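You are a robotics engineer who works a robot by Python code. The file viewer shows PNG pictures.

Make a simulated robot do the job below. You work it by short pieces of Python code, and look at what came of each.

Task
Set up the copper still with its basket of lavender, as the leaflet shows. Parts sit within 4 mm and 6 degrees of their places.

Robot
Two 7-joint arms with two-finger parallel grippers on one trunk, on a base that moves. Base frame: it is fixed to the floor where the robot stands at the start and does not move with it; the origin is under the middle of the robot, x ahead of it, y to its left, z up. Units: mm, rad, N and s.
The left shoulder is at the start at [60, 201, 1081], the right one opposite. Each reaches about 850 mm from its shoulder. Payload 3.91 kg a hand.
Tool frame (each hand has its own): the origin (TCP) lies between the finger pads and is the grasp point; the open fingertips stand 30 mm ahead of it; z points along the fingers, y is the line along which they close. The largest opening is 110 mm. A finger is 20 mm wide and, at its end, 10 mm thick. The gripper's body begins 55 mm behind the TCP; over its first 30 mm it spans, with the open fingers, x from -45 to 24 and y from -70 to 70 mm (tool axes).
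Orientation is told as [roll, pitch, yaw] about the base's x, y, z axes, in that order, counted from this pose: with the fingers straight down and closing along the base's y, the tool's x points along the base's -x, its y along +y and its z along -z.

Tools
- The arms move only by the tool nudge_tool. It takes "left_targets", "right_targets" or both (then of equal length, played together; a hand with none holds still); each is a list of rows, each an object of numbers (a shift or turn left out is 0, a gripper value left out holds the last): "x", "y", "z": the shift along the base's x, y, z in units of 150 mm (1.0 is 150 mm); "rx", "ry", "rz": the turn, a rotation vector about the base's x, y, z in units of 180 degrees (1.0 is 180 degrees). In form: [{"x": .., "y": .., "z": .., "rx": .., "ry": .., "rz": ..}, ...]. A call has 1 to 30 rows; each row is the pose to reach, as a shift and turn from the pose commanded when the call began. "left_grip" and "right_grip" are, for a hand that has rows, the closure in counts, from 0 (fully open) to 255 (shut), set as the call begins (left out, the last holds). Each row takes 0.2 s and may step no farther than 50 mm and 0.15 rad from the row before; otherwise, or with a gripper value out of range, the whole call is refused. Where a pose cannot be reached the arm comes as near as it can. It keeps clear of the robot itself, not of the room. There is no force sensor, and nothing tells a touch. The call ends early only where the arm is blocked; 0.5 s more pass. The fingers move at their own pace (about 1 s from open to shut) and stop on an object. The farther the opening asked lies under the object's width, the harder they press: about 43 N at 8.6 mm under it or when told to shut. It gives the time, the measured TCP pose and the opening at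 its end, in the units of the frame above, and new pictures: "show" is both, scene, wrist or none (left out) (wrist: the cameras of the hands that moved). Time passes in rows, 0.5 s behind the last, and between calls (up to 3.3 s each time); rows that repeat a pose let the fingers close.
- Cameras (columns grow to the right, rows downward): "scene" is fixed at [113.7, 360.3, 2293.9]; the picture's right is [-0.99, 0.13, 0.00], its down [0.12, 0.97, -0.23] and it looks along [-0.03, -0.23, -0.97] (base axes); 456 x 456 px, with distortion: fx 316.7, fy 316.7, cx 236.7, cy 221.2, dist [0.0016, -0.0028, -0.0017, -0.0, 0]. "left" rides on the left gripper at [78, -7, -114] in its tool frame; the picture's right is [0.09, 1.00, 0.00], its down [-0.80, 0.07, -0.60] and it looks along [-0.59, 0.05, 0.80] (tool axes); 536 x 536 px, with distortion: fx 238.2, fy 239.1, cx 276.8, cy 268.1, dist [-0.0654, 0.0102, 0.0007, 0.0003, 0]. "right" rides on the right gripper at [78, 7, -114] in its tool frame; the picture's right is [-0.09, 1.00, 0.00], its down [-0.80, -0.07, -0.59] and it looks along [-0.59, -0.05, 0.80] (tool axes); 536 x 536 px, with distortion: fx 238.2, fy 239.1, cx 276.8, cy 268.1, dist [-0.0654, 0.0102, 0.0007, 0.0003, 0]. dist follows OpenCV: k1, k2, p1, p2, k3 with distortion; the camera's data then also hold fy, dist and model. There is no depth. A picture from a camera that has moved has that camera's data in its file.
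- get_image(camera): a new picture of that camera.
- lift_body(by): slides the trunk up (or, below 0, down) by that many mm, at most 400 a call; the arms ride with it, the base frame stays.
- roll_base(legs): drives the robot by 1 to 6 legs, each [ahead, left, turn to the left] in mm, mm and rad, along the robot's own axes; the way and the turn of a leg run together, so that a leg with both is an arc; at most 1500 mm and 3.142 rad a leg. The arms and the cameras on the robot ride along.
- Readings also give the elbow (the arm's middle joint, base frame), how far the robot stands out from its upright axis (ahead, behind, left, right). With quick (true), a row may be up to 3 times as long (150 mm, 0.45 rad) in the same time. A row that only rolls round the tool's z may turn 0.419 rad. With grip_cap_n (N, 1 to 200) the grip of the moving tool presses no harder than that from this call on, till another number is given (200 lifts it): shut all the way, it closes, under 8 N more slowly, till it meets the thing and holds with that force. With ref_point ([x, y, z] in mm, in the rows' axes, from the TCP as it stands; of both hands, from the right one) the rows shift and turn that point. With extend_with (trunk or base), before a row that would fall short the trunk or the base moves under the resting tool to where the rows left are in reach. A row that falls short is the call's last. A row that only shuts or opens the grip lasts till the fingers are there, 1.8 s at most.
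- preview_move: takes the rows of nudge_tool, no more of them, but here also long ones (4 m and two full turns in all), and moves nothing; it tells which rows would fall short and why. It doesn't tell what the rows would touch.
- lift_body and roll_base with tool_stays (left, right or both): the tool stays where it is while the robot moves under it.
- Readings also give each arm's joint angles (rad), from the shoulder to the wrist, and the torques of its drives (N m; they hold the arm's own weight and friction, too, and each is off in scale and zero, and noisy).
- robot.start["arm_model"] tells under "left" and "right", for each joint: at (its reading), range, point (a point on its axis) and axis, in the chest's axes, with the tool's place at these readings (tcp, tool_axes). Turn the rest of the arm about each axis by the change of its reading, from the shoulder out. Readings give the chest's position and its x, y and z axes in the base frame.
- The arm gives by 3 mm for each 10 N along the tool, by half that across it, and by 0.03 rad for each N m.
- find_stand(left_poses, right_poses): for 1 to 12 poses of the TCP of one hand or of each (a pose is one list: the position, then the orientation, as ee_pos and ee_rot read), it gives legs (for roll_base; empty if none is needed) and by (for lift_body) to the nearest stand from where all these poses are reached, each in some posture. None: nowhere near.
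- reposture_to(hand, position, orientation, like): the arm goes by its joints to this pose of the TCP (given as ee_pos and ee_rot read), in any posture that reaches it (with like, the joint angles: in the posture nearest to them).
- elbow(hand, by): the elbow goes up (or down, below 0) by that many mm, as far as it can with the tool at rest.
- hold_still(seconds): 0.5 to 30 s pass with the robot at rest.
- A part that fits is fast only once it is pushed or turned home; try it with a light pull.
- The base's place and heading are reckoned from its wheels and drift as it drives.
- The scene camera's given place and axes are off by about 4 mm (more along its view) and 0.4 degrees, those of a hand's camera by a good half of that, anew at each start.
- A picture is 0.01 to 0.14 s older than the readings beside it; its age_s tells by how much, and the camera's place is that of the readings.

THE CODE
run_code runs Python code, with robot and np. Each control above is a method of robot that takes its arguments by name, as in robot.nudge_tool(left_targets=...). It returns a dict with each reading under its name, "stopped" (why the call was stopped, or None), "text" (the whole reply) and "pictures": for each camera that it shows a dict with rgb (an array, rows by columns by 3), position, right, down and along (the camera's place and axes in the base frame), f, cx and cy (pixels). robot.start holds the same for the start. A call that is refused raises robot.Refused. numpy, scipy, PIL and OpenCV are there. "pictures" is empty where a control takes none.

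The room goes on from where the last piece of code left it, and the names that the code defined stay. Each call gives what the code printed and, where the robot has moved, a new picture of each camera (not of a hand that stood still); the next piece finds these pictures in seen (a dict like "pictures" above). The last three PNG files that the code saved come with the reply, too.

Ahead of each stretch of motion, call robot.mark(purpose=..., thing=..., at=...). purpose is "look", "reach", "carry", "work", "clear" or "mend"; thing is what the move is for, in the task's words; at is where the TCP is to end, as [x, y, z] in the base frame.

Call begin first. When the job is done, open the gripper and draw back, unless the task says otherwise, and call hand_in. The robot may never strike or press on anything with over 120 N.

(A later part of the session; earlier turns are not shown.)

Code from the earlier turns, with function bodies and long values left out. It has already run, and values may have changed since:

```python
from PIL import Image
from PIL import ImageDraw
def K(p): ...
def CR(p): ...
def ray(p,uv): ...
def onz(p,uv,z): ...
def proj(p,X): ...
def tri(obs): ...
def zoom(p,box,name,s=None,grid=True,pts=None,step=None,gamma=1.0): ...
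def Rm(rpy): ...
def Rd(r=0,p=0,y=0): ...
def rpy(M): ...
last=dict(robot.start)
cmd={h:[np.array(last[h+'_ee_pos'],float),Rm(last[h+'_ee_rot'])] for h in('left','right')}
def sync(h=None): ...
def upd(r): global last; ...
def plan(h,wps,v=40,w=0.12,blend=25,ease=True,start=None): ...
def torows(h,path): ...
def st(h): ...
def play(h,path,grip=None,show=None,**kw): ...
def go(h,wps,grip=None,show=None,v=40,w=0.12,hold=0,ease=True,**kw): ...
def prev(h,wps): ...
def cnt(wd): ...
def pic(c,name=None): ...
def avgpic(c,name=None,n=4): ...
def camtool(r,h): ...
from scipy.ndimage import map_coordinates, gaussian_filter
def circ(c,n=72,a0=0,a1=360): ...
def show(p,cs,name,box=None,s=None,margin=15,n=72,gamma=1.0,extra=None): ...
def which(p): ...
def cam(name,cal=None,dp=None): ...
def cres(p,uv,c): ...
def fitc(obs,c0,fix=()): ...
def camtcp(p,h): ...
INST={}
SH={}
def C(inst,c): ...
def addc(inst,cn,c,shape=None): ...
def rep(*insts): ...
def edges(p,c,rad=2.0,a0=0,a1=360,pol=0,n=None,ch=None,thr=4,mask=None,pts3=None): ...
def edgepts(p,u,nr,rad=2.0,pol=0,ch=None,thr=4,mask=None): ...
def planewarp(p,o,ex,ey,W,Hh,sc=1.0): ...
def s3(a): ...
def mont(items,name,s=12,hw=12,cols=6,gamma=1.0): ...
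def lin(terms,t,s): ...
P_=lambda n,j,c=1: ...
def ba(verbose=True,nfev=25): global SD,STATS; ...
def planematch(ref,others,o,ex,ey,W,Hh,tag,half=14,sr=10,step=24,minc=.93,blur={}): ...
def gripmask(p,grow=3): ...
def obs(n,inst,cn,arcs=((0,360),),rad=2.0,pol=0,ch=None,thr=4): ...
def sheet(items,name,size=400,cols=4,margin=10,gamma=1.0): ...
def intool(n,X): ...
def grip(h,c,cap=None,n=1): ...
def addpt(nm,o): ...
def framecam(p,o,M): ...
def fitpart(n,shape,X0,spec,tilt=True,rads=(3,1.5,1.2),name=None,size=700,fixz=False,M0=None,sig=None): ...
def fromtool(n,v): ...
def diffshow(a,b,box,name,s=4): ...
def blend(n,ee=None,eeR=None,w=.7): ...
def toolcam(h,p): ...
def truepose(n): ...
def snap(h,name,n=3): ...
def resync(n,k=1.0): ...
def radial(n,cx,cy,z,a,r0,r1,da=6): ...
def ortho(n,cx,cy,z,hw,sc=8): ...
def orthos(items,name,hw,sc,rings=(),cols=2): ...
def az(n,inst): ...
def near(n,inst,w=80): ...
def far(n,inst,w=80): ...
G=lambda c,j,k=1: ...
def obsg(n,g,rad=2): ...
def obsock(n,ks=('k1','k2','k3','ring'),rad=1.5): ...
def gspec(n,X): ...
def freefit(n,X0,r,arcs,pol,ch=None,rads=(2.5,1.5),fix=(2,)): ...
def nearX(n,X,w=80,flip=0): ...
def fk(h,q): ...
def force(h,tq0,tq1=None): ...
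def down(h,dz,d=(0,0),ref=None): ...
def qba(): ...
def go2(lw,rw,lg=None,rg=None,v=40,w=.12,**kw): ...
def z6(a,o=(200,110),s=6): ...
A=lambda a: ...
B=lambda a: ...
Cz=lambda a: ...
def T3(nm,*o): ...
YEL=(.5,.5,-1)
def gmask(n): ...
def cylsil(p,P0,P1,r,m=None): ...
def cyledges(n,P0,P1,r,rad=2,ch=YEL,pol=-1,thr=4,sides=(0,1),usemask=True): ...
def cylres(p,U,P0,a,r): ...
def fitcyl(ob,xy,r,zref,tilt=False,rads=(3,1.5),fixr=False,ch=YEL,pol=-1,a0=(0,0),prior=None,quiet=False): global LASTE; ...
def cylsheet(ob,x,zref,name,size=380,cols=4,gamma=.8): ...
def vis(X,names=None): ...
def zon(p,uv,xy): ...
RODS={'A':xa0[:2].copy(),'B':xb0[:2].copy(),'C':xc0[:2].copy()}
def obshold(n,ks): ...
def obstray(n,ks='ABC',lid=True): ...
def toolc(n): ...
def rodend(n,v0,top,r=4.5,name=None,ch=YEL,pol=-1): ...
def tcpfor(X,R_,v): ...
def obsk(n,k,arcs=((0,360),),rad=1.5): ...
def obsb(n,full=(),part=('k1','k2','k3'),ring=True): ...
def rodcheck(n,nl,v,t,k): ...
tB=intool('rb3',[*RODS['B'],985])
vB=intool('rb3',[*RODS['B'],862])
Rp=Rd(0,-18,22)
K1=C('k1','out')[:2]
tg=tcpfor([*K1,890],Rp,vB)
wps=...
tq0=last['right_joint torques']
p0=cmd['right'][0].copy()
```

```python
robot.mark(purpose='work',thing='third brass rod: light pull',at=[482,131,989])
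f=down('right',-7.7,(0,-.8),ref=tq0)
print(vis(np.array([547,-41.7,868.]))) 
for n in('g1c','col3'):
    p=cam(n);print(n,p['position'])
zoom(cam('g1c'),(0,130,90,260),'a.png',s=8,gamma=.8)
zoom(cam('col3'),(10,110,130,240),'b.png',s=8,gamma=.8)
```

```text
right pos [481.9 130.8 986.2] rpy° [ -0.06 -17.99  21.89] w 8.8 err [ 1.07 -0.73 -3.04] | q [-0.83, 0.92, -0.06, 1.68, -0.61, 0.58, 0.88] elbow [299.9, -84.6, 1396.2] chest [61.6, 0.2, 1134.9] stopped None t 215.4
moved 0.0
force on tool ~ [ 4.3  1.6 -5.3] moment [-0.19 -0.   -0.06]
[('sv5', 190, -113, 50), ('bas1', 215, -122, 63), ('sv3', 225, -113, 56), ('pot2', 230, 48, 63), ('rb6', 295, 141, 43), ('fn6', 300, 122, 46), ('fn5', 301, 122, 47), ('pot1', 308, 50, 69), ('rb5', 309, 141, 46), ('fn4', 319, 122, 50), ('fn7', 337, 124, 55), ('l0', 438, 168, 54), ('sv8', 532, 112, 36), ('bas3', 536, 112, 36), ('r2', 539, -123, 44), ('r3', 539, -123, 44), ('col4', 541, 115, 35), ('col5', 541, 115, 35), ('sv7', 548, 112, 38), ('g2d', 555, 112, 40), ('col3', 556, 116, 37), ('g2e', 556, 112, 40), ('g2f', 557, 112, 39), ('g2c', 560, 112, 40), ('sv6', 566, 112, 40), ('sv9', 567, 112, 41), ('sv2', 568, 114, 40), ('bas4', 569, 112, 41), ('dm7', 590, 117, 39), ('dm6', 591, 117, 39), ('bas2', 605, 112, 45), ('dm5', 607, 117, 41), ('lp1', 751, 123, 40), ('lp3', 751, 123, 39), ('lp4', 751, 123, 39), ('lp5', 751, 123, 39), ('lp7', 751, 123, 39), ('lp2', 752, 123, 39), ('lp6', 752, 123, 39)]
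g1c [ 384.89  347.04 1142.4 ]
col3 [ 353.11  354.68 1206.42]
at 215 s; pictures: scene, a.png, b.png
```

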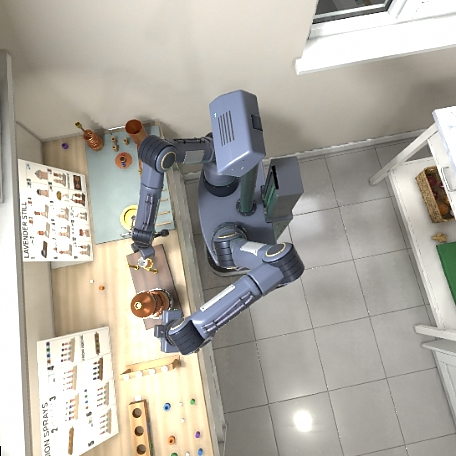

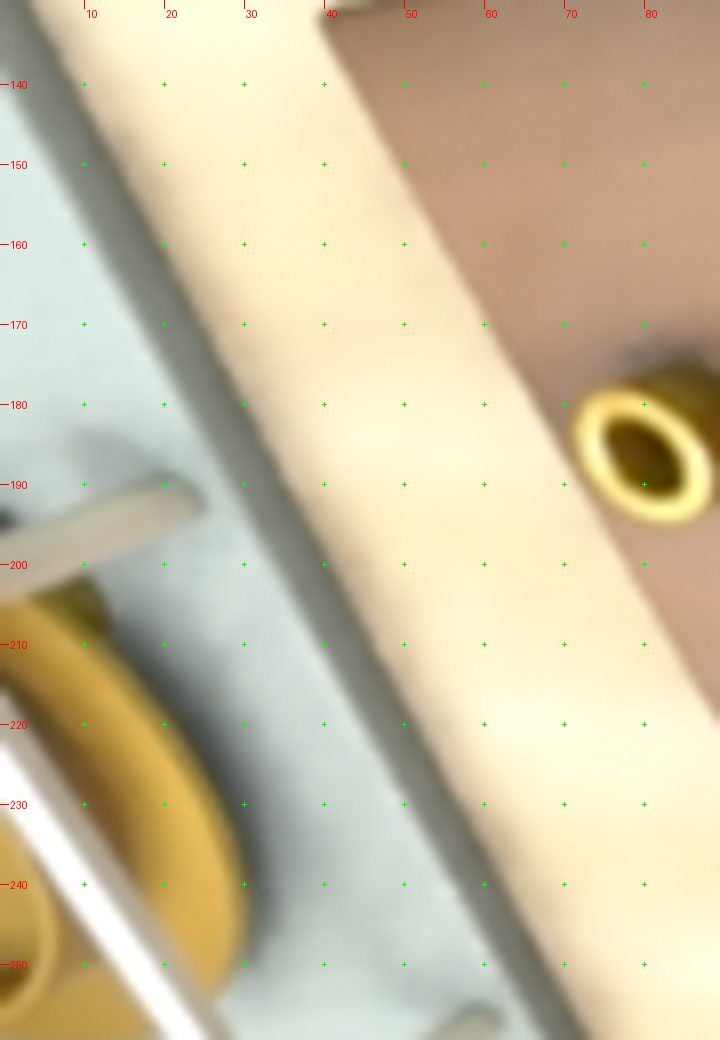

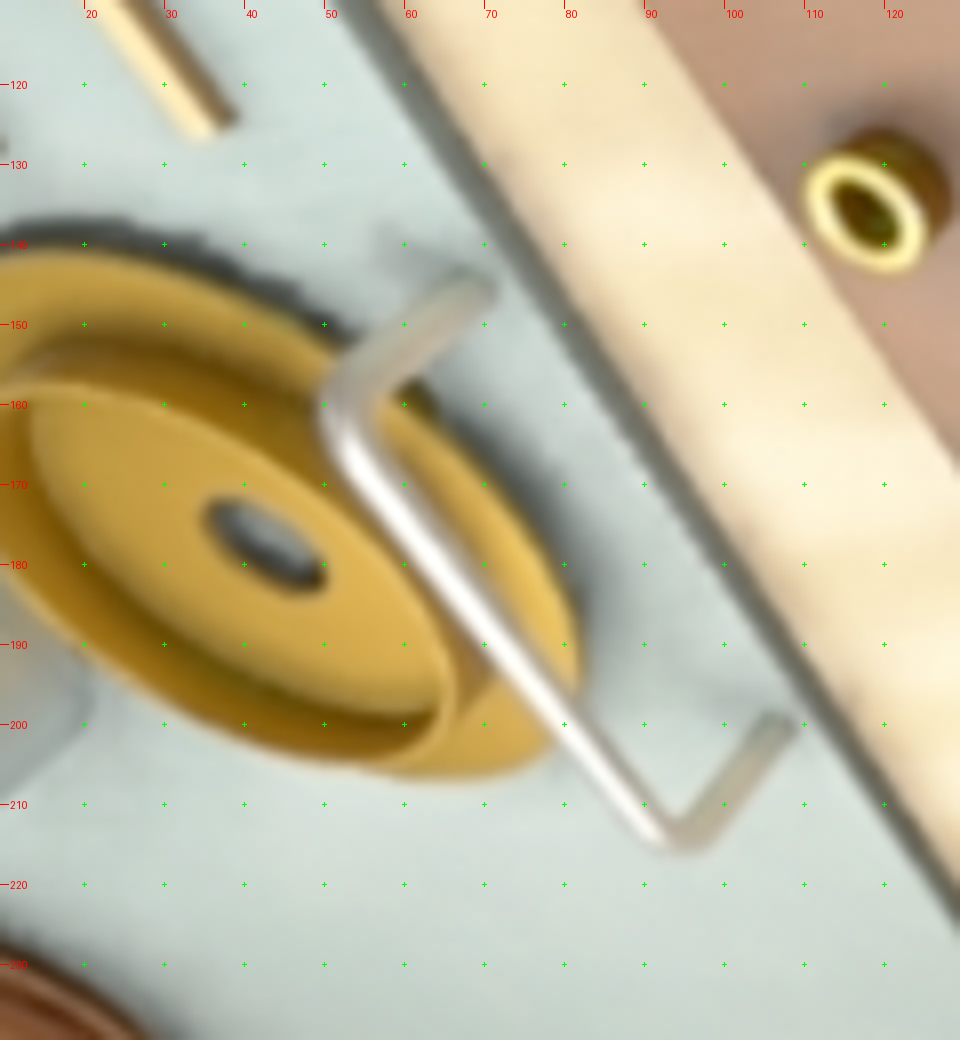

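```python
def orthosheet(names,c,z,w,png,size=360,cols=4,gamma=.8,circles=()):
    tiles=[]
    g=np.linspace(-w,w,size);Xg,Yg=np.meshgrid(g,g)
    # picture up = +x, picture left = +y
    W=np.c_[(c[0]-Yg).ravel(),(c[1]-Xg).ravel(),np.full(Xg.size,z)]
    for n in names:
        p=cam(n);u=proj(p,W);a=255*(p['rgb']/255.)**gamma
        im=np.stack([map_coordinates(a[...,i],[u[:,1],u[:,0]],order=3) for i in range(3)],-1).reshape(size,size,3)
        t=Image.fromarray(np.clip(im,0,255).astype(np.uint8));d=ImageDraw.Draw(t);d.text((3,3),n,fill=(255,0,0))
        for cx,cy,r in circles:
            for th in np.linspace(0,2*np.pi,int(max(16,r*1.5)),endpoint=False):
                X=(w-(cy+r*np.sin(th)-c[1]))/(2*w)*(size-1);Y=(w-(cx+r*np.cos(th)-c[0]))/(2*w)*(size-1);d.ellipse([X-.8,Y-.8,X+.8,Y+.8],fill=(0,255,255))
        tiles.append(t)
    o=Image.new('RGB',(size*min(cols,len(tiles)),size*((len(tiles)-1)//cols+1)))
    for i,t in enumerate(tiles): o.paste(t,(i%cols*size,i//cols*size))
    o.save(png)
PC=INST['plate'][1][:2]
lug=[(PC[0]+50*np.cos(np.radians(a)),PC[1]+50*np.sin(np.radians(a)),9) for a in(3.5,123.5,243.5)]
orthosheet(['g1c','g1d','g1e','g1f','g1b','col4','sv8','bas3','rb6','fn6','r3','sv5'],PC,860,90,'a.png',circles=lug)
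```

```text
at 215 s; pictures: a.png
```

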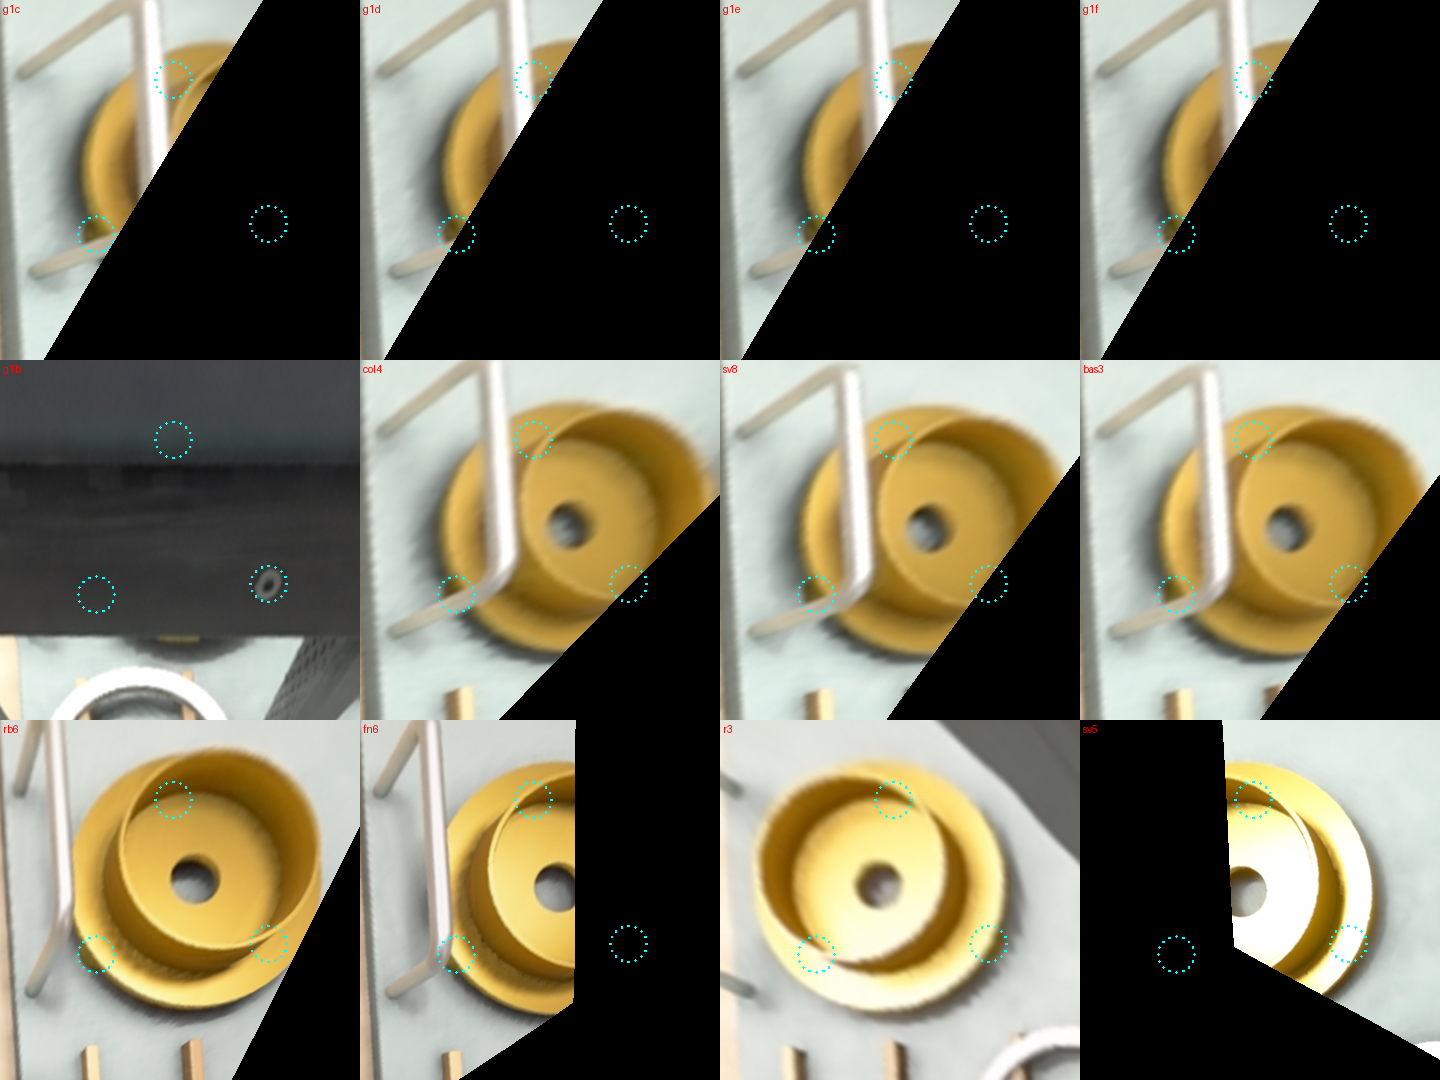

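```python
for n in('g1c','g1d','g1e','g1f','col4','sv8'):
    try: obs(n,'plate','out',arcs=((30,118),),pol=-1,rad=2,ch=YEL)
    except Exception as e: print(n,e)
for n in('rb6','rb5','fn6','fn4','fn7'):
    obs(n,'plate','out',arcs=((130,260),) if n[0]=='r' else ((130,190),),pol=-1,rad=2,ch=YEL);obs(n,'plate','hole',arcs=near(n,'plate',80),pol=1,rad=2)
qba();rep('plate')
PC=INST['plate'][1][:2]
lug=[(PC[0]+50*np.cos(np.radians(a)),PC[1]+50*np.sin(np.radians(a)),r_) for a in(123.4,) for r_ in(8.5,)]
orthosheet(['g1c','g1d','g1e','g1f','col4','sv8','bas3','col3'],lug[0][:2],860,22,'a.png',circles=lug,gamma=.6)
addc('plate','cout',[*PC,889,42.5]);addc('plate','cin',[*PC,889,40.5])
sheet([(n,'plate') for n in('rb6','pot2','pot1','fn7')],'b.png',size=600,cols=2)
```

```text
bad {('rb6', 'plate', 'out'): 0.58}
plate xy [546.95 -41.87] sd [0.27 0.27] {'out': (871.0, 60.2), 'hole': (872.0, 11.7)}
at 215 s; pictures: a.png, b.png
```

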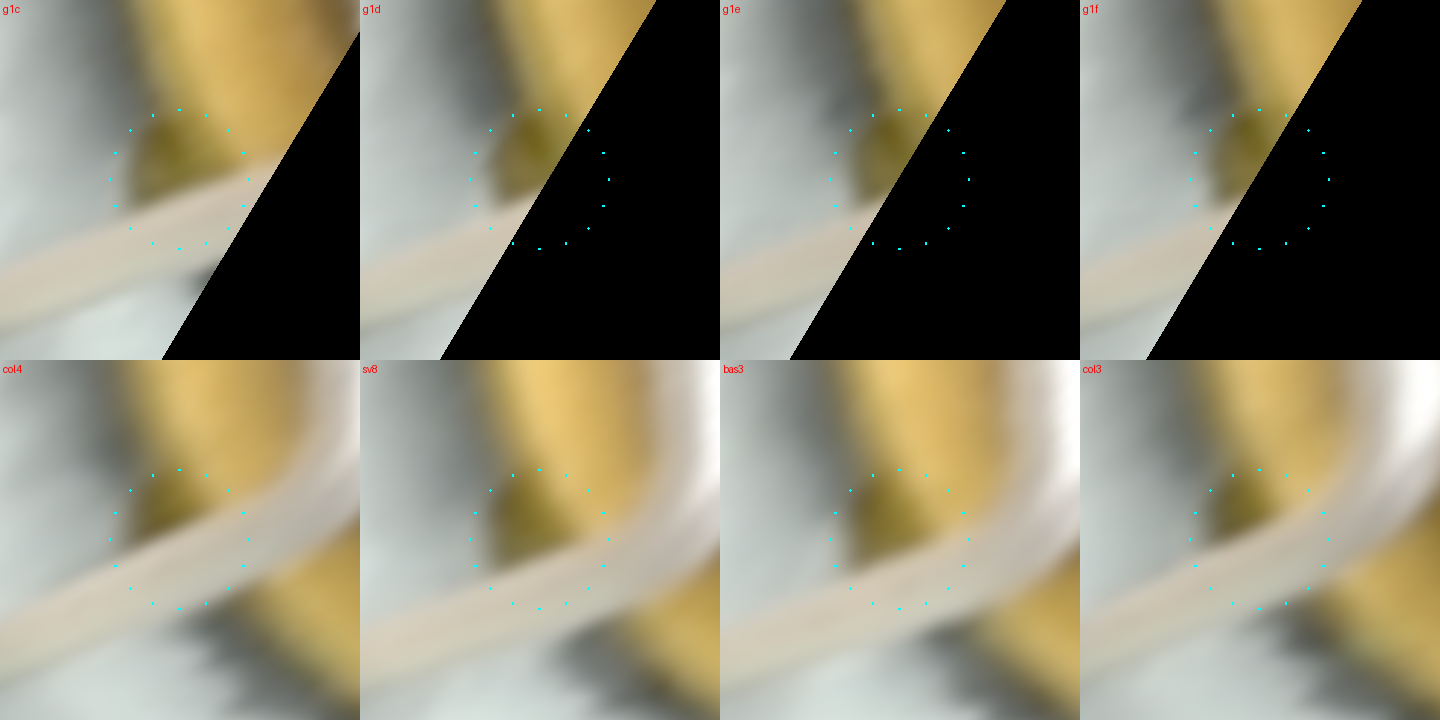

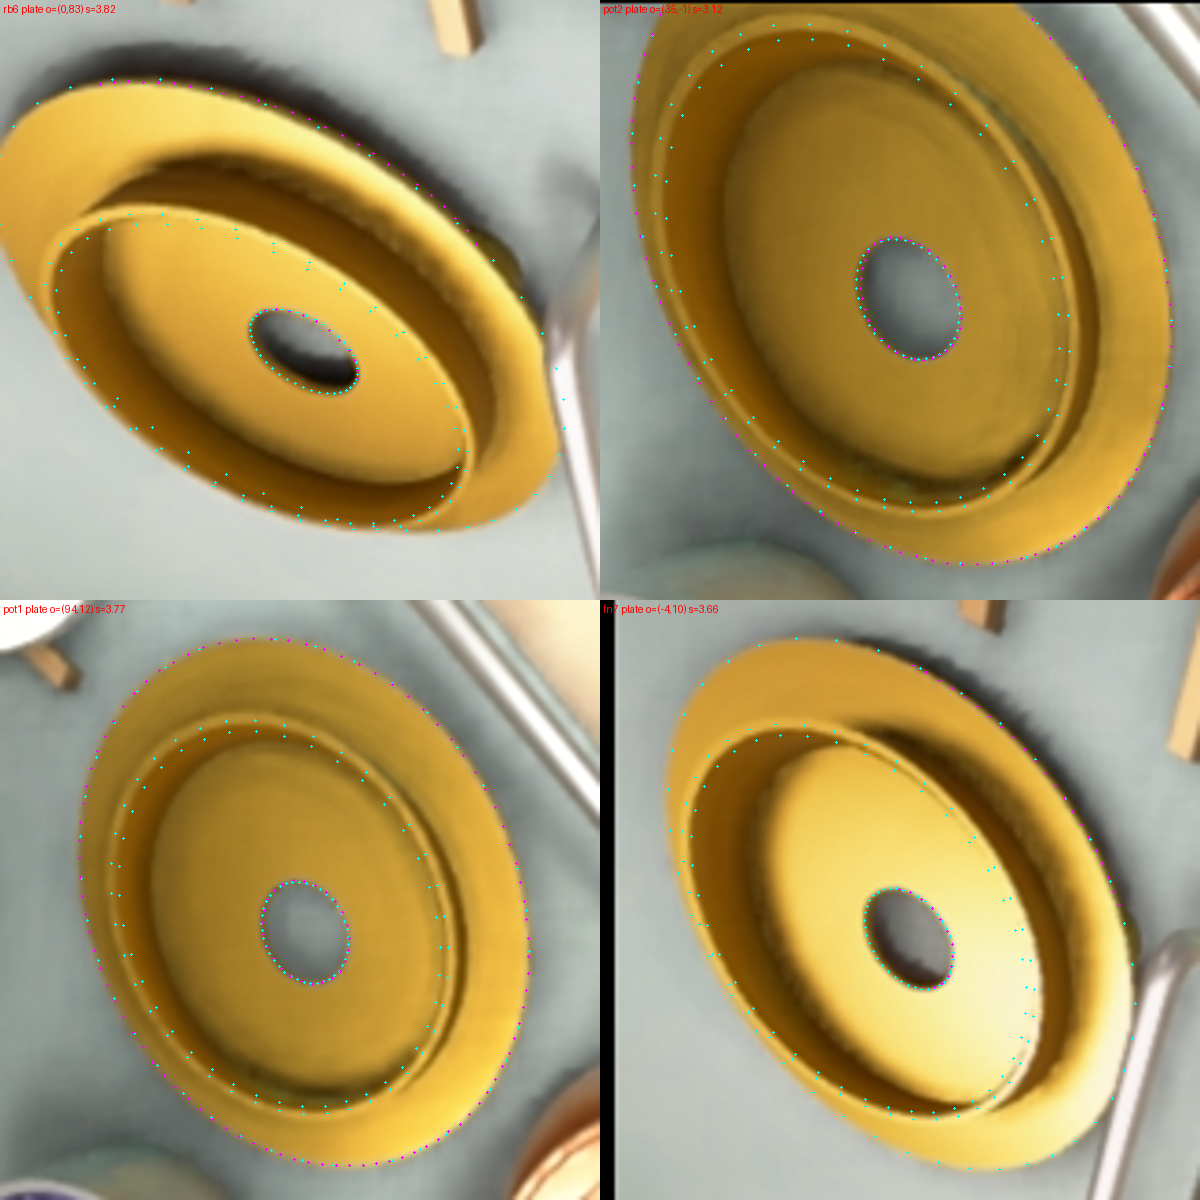

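```python
SH[('plate','cout')]=np.array([888.5-INST['plate'][1][2],44.]);SH[('plate','cin')]=np.array([888.5-INST['plate'][1][2],41.6])
for n in('rb6','rb5','pot2','pot1','fn7','fn6'):
    obs(n,'plate','cin',arcs=far(n,'plate',100),pol=1,rad=2);obs(n,'plate','cout',arcs=near(n,'plate',45),pol=-1,rad=2)
qba();rep('plate')
PC=INST['plate'][1][:2]
lug=[(PC[0]+50*np.cos(np.radians(a)),PC[1]+50*np.sin(np.radians(a)),r_) for a in(123.4,) for r_ in(8,)]
orthosheet(['rb6','rb5','fn4','fn5','fn6','fn7'],lug[0][:2],860,22,'a.png',circles=lug,gamma=.55,size=480,cols=3)
sheet([(n,'plate') for n in('rb6','pot2','pot1','fn7')],'b.png',size=500,cols=2)
```

```text
plate xy [546.97 -41.85] sd [0.27 0.26] {'out': (871.0, 60.2), 'hole': (872.0, 11.7), 'cout': (888.2, 44.1), 'cin': (888.4, 41.7)}
at 215 s; pictures: a.png, b.png
```

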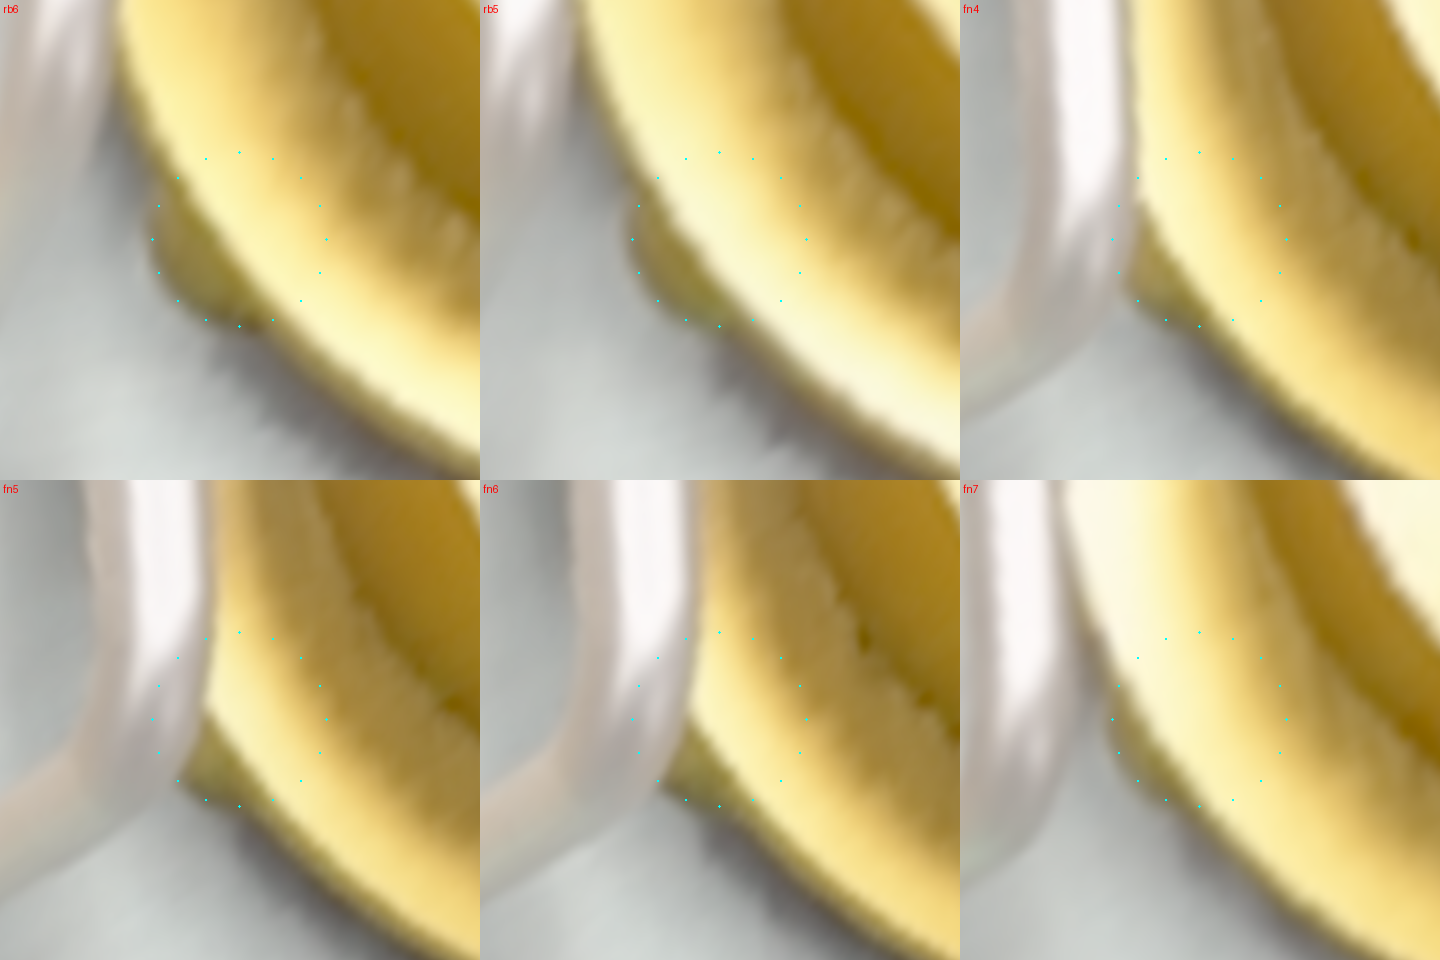

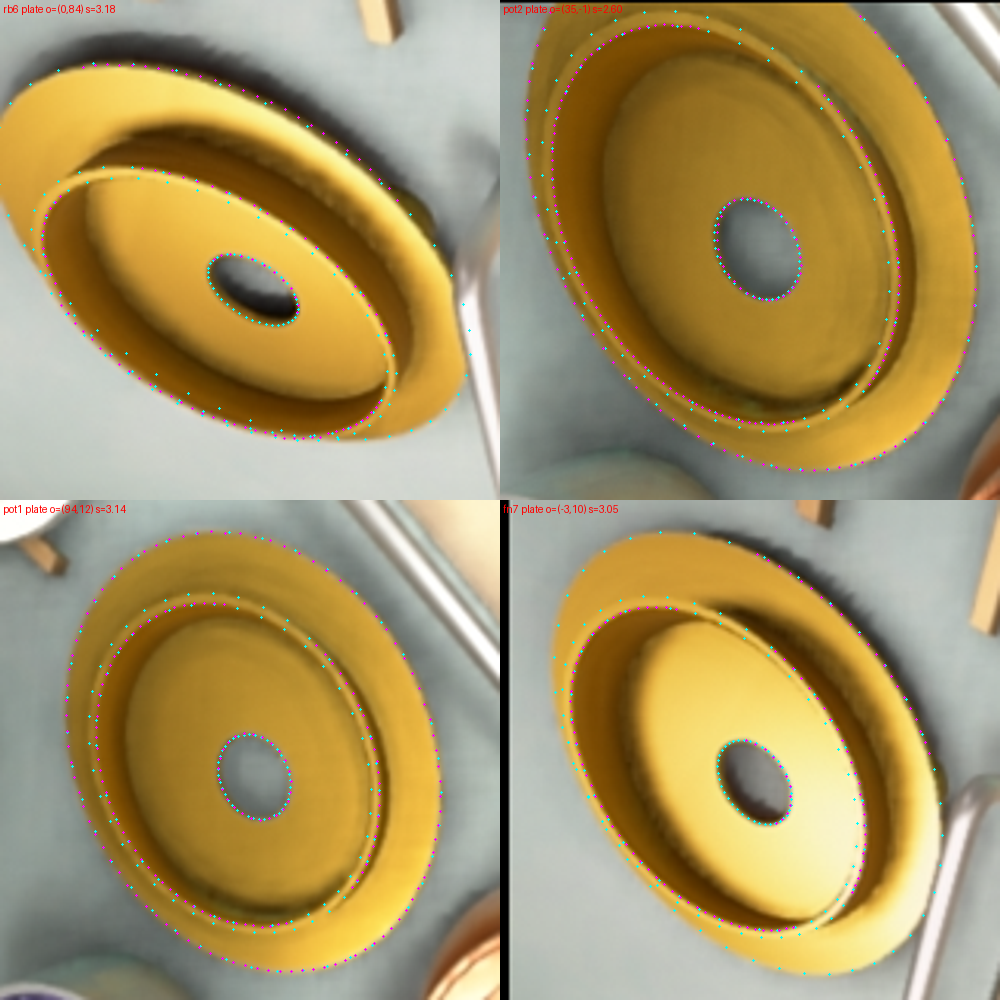

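```python
robot.mark(purpose='clear',thing='third brass rod',at=[487,115,1045])
p0=cmd['right'][0].copy()
r=go('right',[(p0+[0,0,-3],None,7)],grip=cnt(24),hold=1,ease=False)
r=go('right',[(p0+[0,0,38],None,20),(p0+[5,-16,54],None,22)])
robot.mark(purpose='reach',thing='brass plate',at=[*PC,903.5])
Rq=Rd(0,0,22)
r=go('right',[([525,20,1035],Rd(0,-8,22),32),([*PC,985],Rq,28),([*PC,945],Rq,20)],grip=cnt(104))
snap('right','pl1');snap('left','lp8')
def obspl(n,inst='plate'):
    obs(n,inst,'cin',pol=1,arcs=far(n,inst,120),rad=2.5);obs(n,inst,'out',arcs=near(n,inst,100),pol=-1,rad=2.5,ch=YEL);obs(n,inst,'hole',arcs=near(n,inst,90),pol=1,rad=2.5)
obspl('pl1');qba();print(truepose('pl1')[0]-cmd['right'][0]);sheet([('pl1','plate')],'a.png',size=800)
zoom(cam('lp8'),(100,70,220,190),'b.png',s=8)
```

```text
right pos [481.  131.4 985.9] rpy° [ -0.06 -17.93  22.  ] w 23.7 err [ 0.17 -0.13 -0.34] | q [-0.84, 0.92, -0.06, 1.69, -0.61, 0.58, 0.89] elbow [298.7, -84.6, 1396.4] chest [61.2, 2.4, 1135.8] stopped None t 216.2
right pos [ 485.4  115.  1042.4] rpy° [ -0.06 -17.99  22.06] w 23.7 err [-0.43 -0.53 -0.84] | q [-0.8, 0.78, -0.01, 1.68, -0.56, 0.71, 0.79] elbow [283.7, -122.7, 1419.4] chest [61.3, 2.1, 1135.8] stopped None t 217.5
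right pos [546.  -43.3 945.2] rpy° [-0.11 -0.06 22.06] w 103.6 err [-0.97 -1.45  0.2 ] | q [-0.33, 0.9, 0.03, 1.6, -0.49, 0.82, 0.33] elbow [372.8, -194.8, 1364.2] chest [60.8, 2.0, 1134.7] stopped None t 219.8
pl1 true-cmd [-1.67 -1.66  0.42] rot [-1.56 -0.98  1.57] tq [-5.28, -14.15, 2.1, -4.07, -0.03, 0.07, 0.08]
lp8 true-cmd [1.2  0.3  0.21] rot [ 0.86 -4.91  2.25] tq [0.46, 0.2, 3.11, -6.39, 0.26, -0.45, -0.1]
[-2.31 -1.61  0.4 ]
at 220 s; pictures: scene, right, a.png, b.png
```

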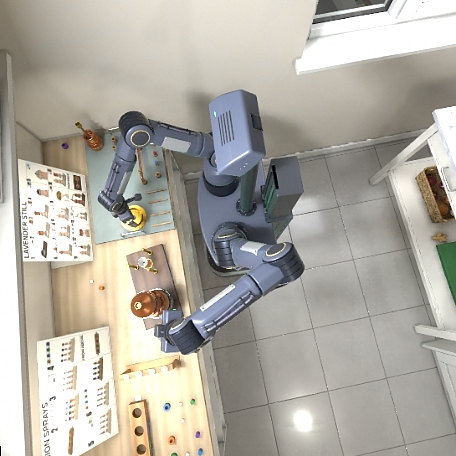

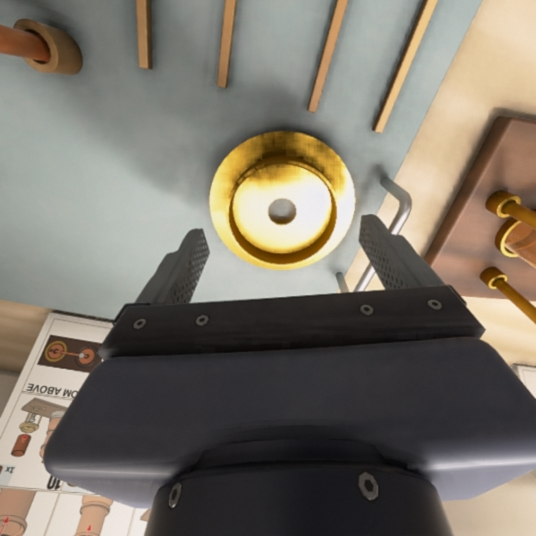

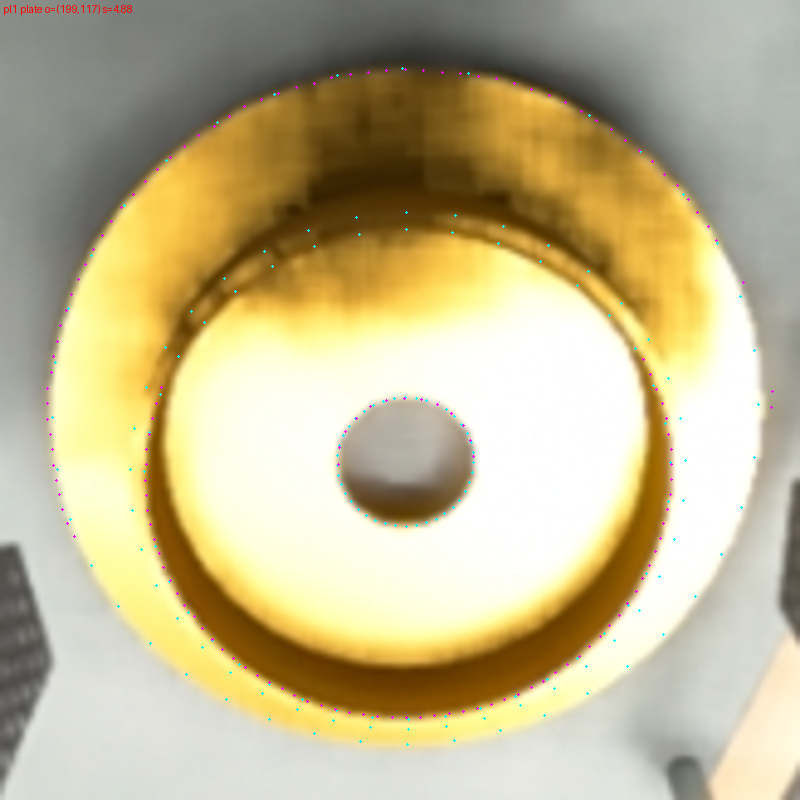

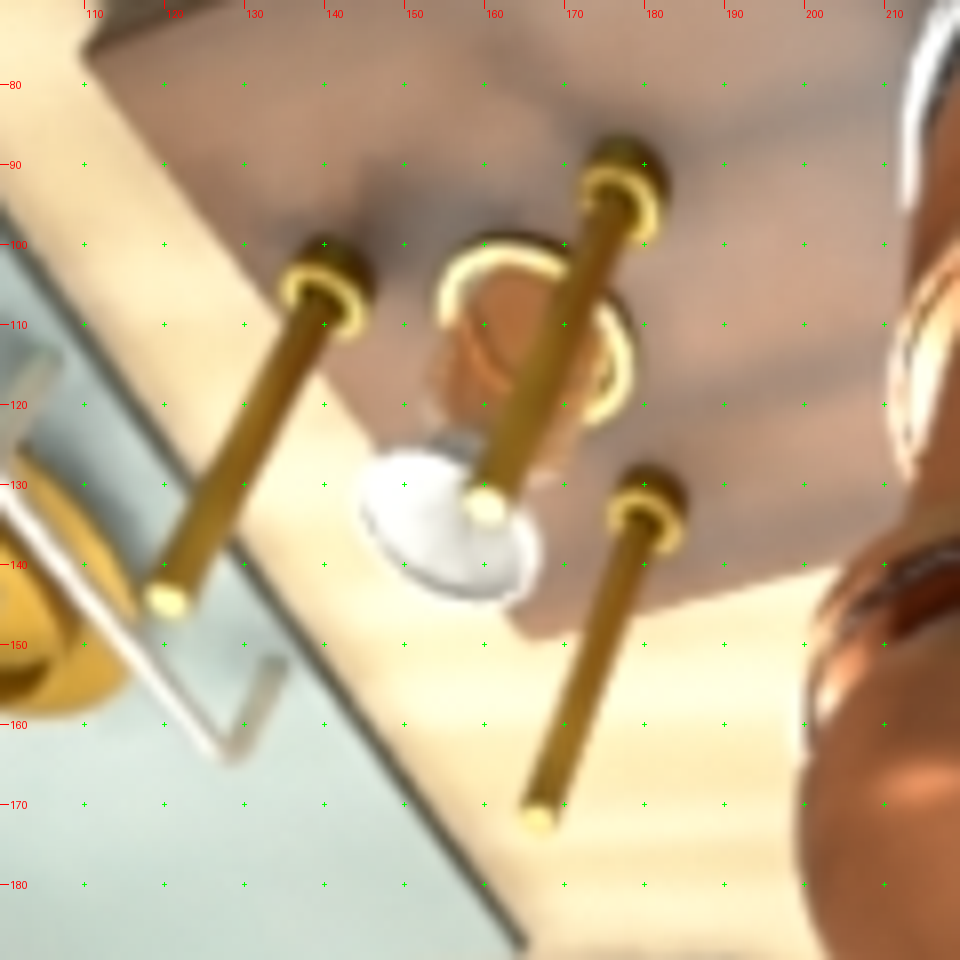

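```python
obsb('lp8',(),ring=False);obsb('pl1',(),('k1','k2'),ring=False);qba()
for u,k in(((120.3,144.5),'k1'),((160.1,132.7),'k2'),((166.7,171.8),'k3')): print(k,zon(cam('lp8'),u,C(k,'in')[:2]),C(k,'in')[:2])
resync('pl1',.9);PC=INST['plate'][1][:2].copy()
r=go('right',[([*PC,925],Rq,12),([*PC,904.3],Rq,10)])
snap('right','pl2');obspl('pl2');qba()
off=intool('pl2',[*PC,872]);print('plate in tool',off)
if abs(off[1])<1.2 and abs(off[0])<2.5:
    grip('right',255,cap=25)
    snap('right','pl3')
    diffshow('pl2','pl3',(160,120,410,320),'a.png',4)
```

```text
few edges pl1 k2 out
few edges pl1 k2 in
k1 [482.06 131.03 994.47] [482.09 131.05]
k2 [464.95 215.56 994.87] [465.26 215.89]
k3 [546.91 187.86 995.46] [547.   187.98]
resync [-1.99 -1.43  0.29] [-1.02 -0.43  0.59]
right pos [547.8 -42.  905.3] rpy° [-0.11 -0.11 22.06] w 103.6 err [ 0.79 -0.16  1.  ] | q [-0.32, 0.99, 0.0, 1.59, -0.51, 0.74, 0.34] elbow [387.2, -182.1, 1339.6] chest [60.8, 2.0, 1134.7] stopped None t 221.4
pl2 true-cmd [ 0.56 -0.48  1.18] rot [-1.46 -1.85  0.86] tq [-4.59, -13.87, 2.07, -3.68, -0.01, 0.06, -0.02]
plate in tool [ 0.08  1.02 32.51]
right pos [550.  -42.8 903.5] rpy° [-0.23 -0.06 22.06] w 86.8 err [ 2.99 -0.96 -0.8 ] | q [-0.32, 0.99, 0.0, 1.58, -0.51, 0.74, 0.34] elbow [387.6, -180.6, 1339.2] chest [60.8, 2.0, 1134.6] stopped None t 222.7
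pl3 true-cmd [ 2.4  -1.04 -0.5 ] rot [-3.21 -1.15  1.31] tq [-5.52, -14.47, 2.13, -4.05, -0.01, 0.21, 0.1]
at 223 s; pictures: scene, right, a.png
```

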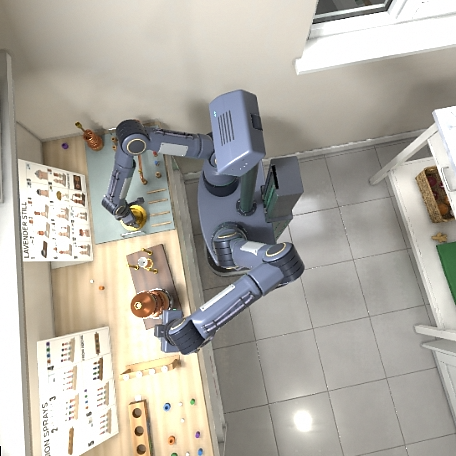

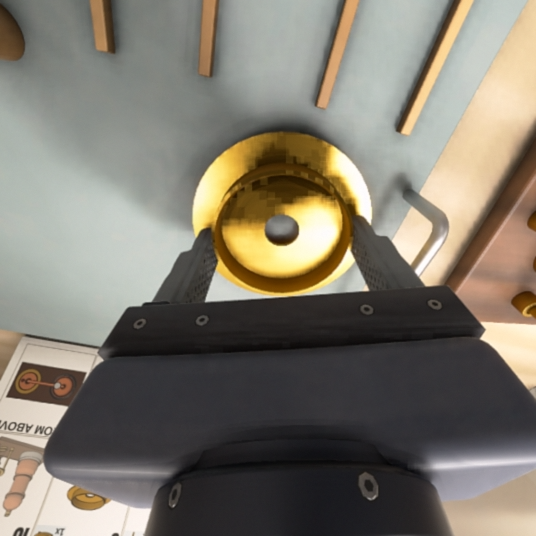

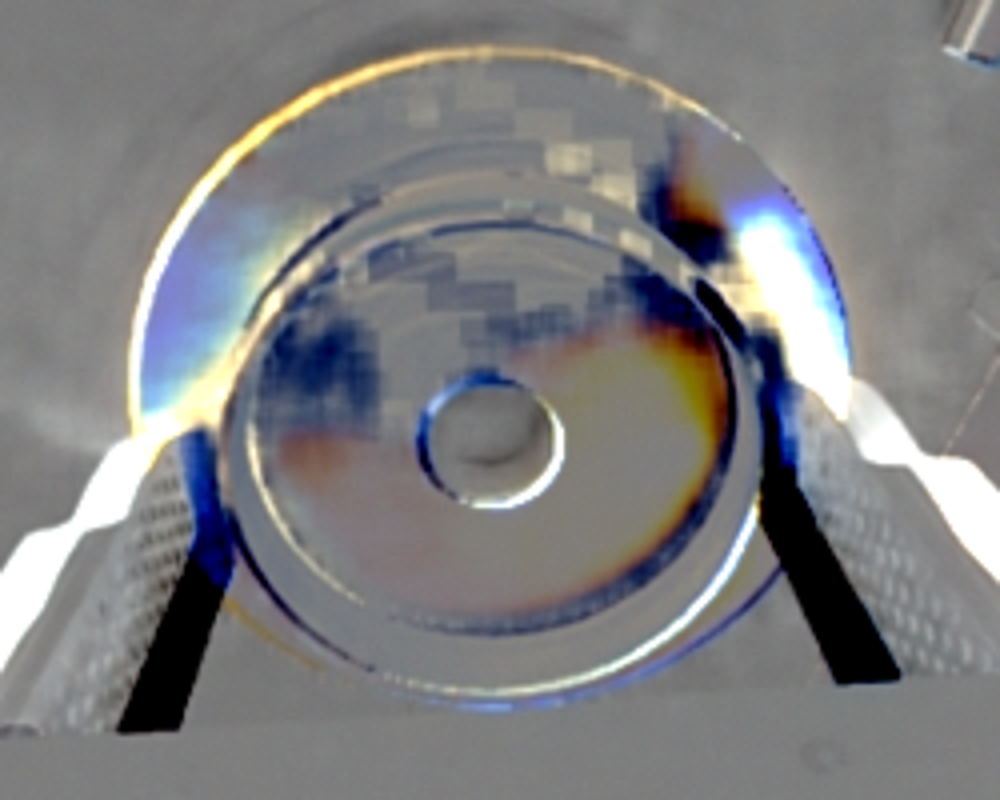

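```python
robot.mark(purpose='carry',thing='brass plate onto the rods',at=[498,178.4,1029])
pspec=lambda n,X:{'cin':(1,nearX(n,X,110,180),None),'out':(-1,nearX(n,X,85),YEL),'hole':(1,nearX(n,X,90),None)}
X3,M3=fitpart('pl3','plate',INST['plate'][1],pspec('pl3',INST['plate'][1]),tilt=False);print(INST['plate'][1])
p0=cmd['right'][0].copy()
r=go('right',[(p0+[0,0,20],None,10),(p0+[-3,2,75],None,22)])
snap('right','pl4')
X0=fromtool('pl4',intool('pl3',X3))
X4,M4=fitpart('pl4','plate',X0,pspec('pl4',X0),tilt=True,name='a.png')
diffshow('pl3','pl4',(160,120,410,320),'b.png',4)
```

```text
pl3 plate world [548.36 -43.56 870.9 ] tool [ 1.22 -0.12 32.9 ] axis [   0.    0. 1000.] med 0.13 {'cin': 39, 'out': 52, 'hole': 11}
[547.   -41.82 871.09]
right pos [545.2 -40.4 976.5] rpy° [-0.23  0.06 22.06] w 86.8 err [ 1.19 -0.56 -2.8 ] | q [-0.35, 0.84, 0.04, 1.58, -0.46, 0.9, 0.31] elbow [355.1, -195.5, 1376.7] chest [60.9, 2.0, 1134.6] stopped None t 224.3
pl4 true-cmd [ 1.24 -1.11 -2.25] rot [-3.93  0.31  1.29] tq [-5.37, -14.62, 2.61, -4.97, -0.01, 0.07, 0.07]
pl4 plate world [544.07 -41.62 944.65] tool [ 1.29 -0.06 32.4 ] axis [ 29.39  27.43 999.19] med 0.16 {'cin': 40, 'out': 58, 'hole': 11}
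at 224 s; pictures: scene, right, a.png, b.png
```

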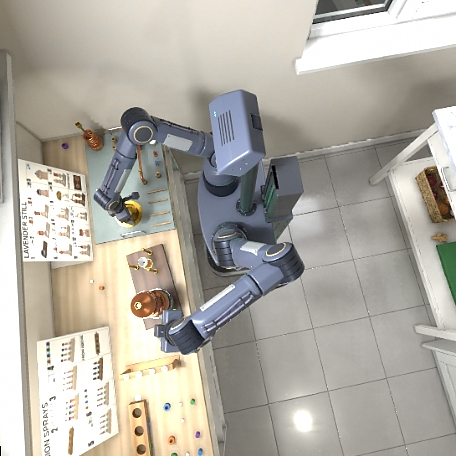

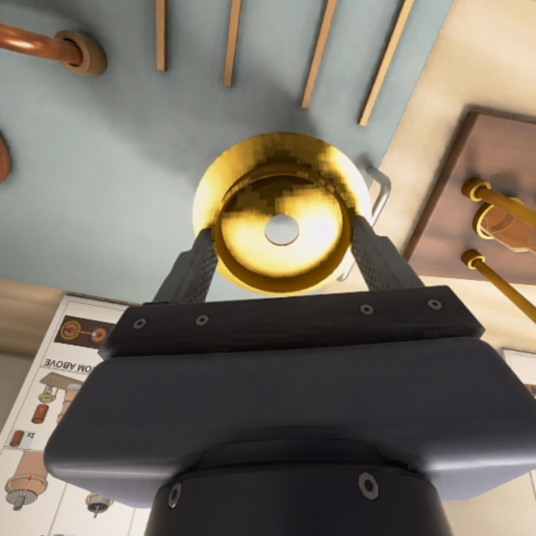

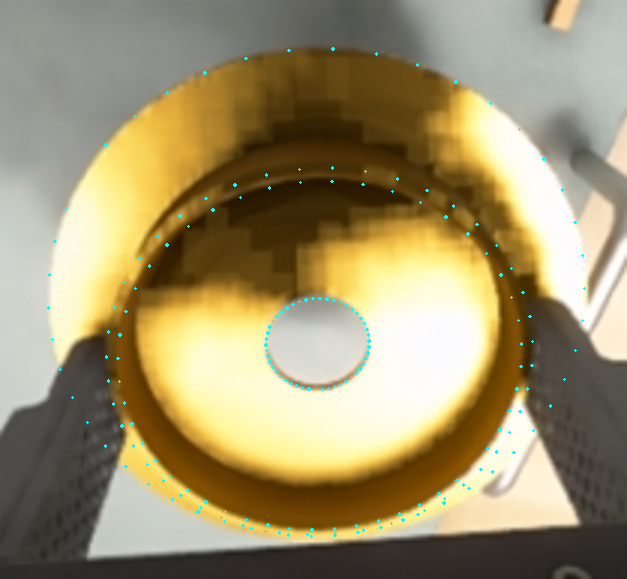

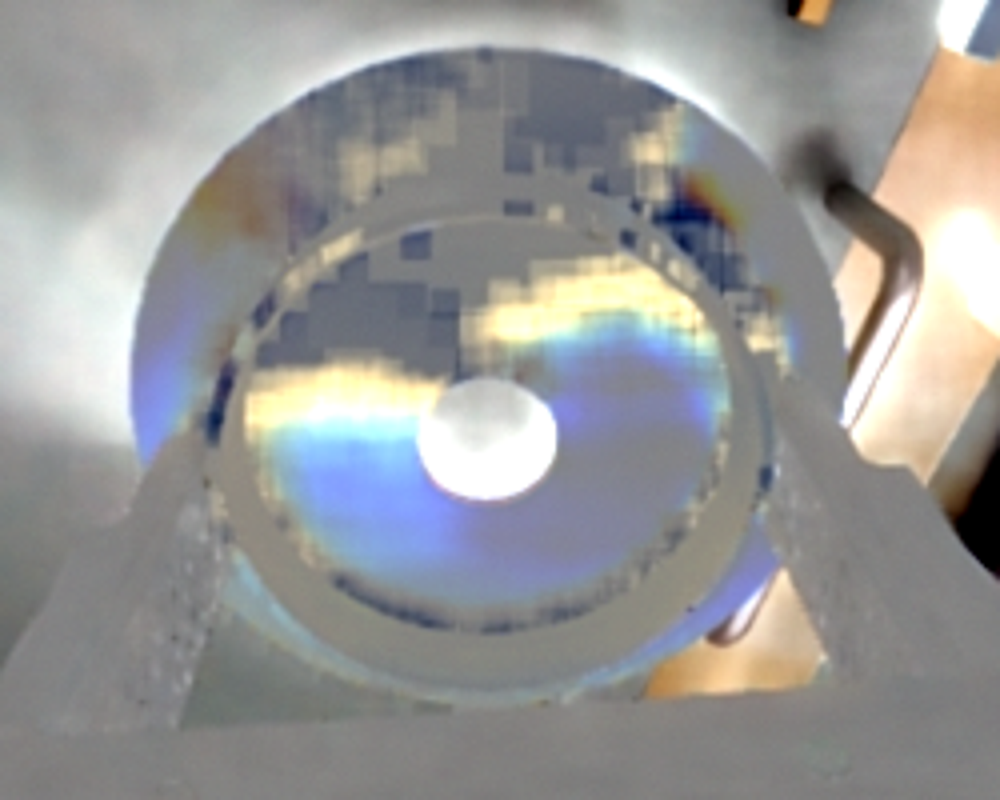

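```python
KS=np.array([C(k,'in')[:2] for k in('k3','k2','k1')]);KC=KS.mean(0);an=np.degrees(np.arctan2(*(KS-KC).T[::-1]))%360-[0,120,240];print(KC,an,np.linalg.norm(KS-KC,axis=1),INST['ring'][1])
vP=np.array([1.25,-.1,32.9]);t3,M3_=truepose('pl3')
LUGT=[(np.array([50*np.cos(a),50*np.sin(a),-11.1]))@M3_+vP for a in np.radians([3.4,123.4,243.4])];print(LUGT)
dy=an.mean()-3.4
Rp=Rd(0,0,22+dy)
resync('pl4',.5)
tg=tcpfor([*KC,1010.8],Rp,vP);print(dy,tg)
wps=[([535,-10,1040],Rd(0,0,23),26),([515,70,1068],Rd(0,0,26),28),([tg[0]+2,tg[1]-10,1066],Rp,24),(tg,Rp,12)]
prev('right',wps)
r=go('right',wps)
snap('right','pl5');snap('left','lp9')
zoom(cam('lp9'),(100,70,220,190),'b.png',s=8)
```

```text
[498.11 178.31] [11.19 11.16 11.26] [49.83 49.92 49.9 ] [497.98 178.21 877.6 ]
[array([-46.12, -16.07,  44.05]), array([11.07, 48.96, 43.83]), array([ 38.8 , -33.08,  44.12])]
resync [ 0.62 -0.56 -1.12] [-3.93  0.31  1.29]
7.804746244745642 [ 499.15  179.02 1043.7 ]
every row is in reach
right pos [ 499.6  180.5 1044.9] rpy° [-0.17  0.34 29.74] w 15.3 err [0.45 1.48 1.2 ] | q [-0.74, 1.08, 0.14, 1.13, -0.38, 1.23, 0.48] elbow [338.6, -68.2, 1353.9] chest [61.4, 2.3, 1135.9] stopped None t 227.6
pl5 true-cmd [0.23 0.66 1.55] rot [-4.06  3.92 -0.91] tq [-4.8, -15.39, 2.28, -6.15, 0.11, 0.23, 0.05]
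lp9 true-cmd [1.1  0.5  0.15] rot [ 0.83 -4.91  2.28] tq [0.53, 0.25, 3.14, -6.28, 0.29, -0.5, -0.05]
at 228 s; pictures: scene, right, b.png
```

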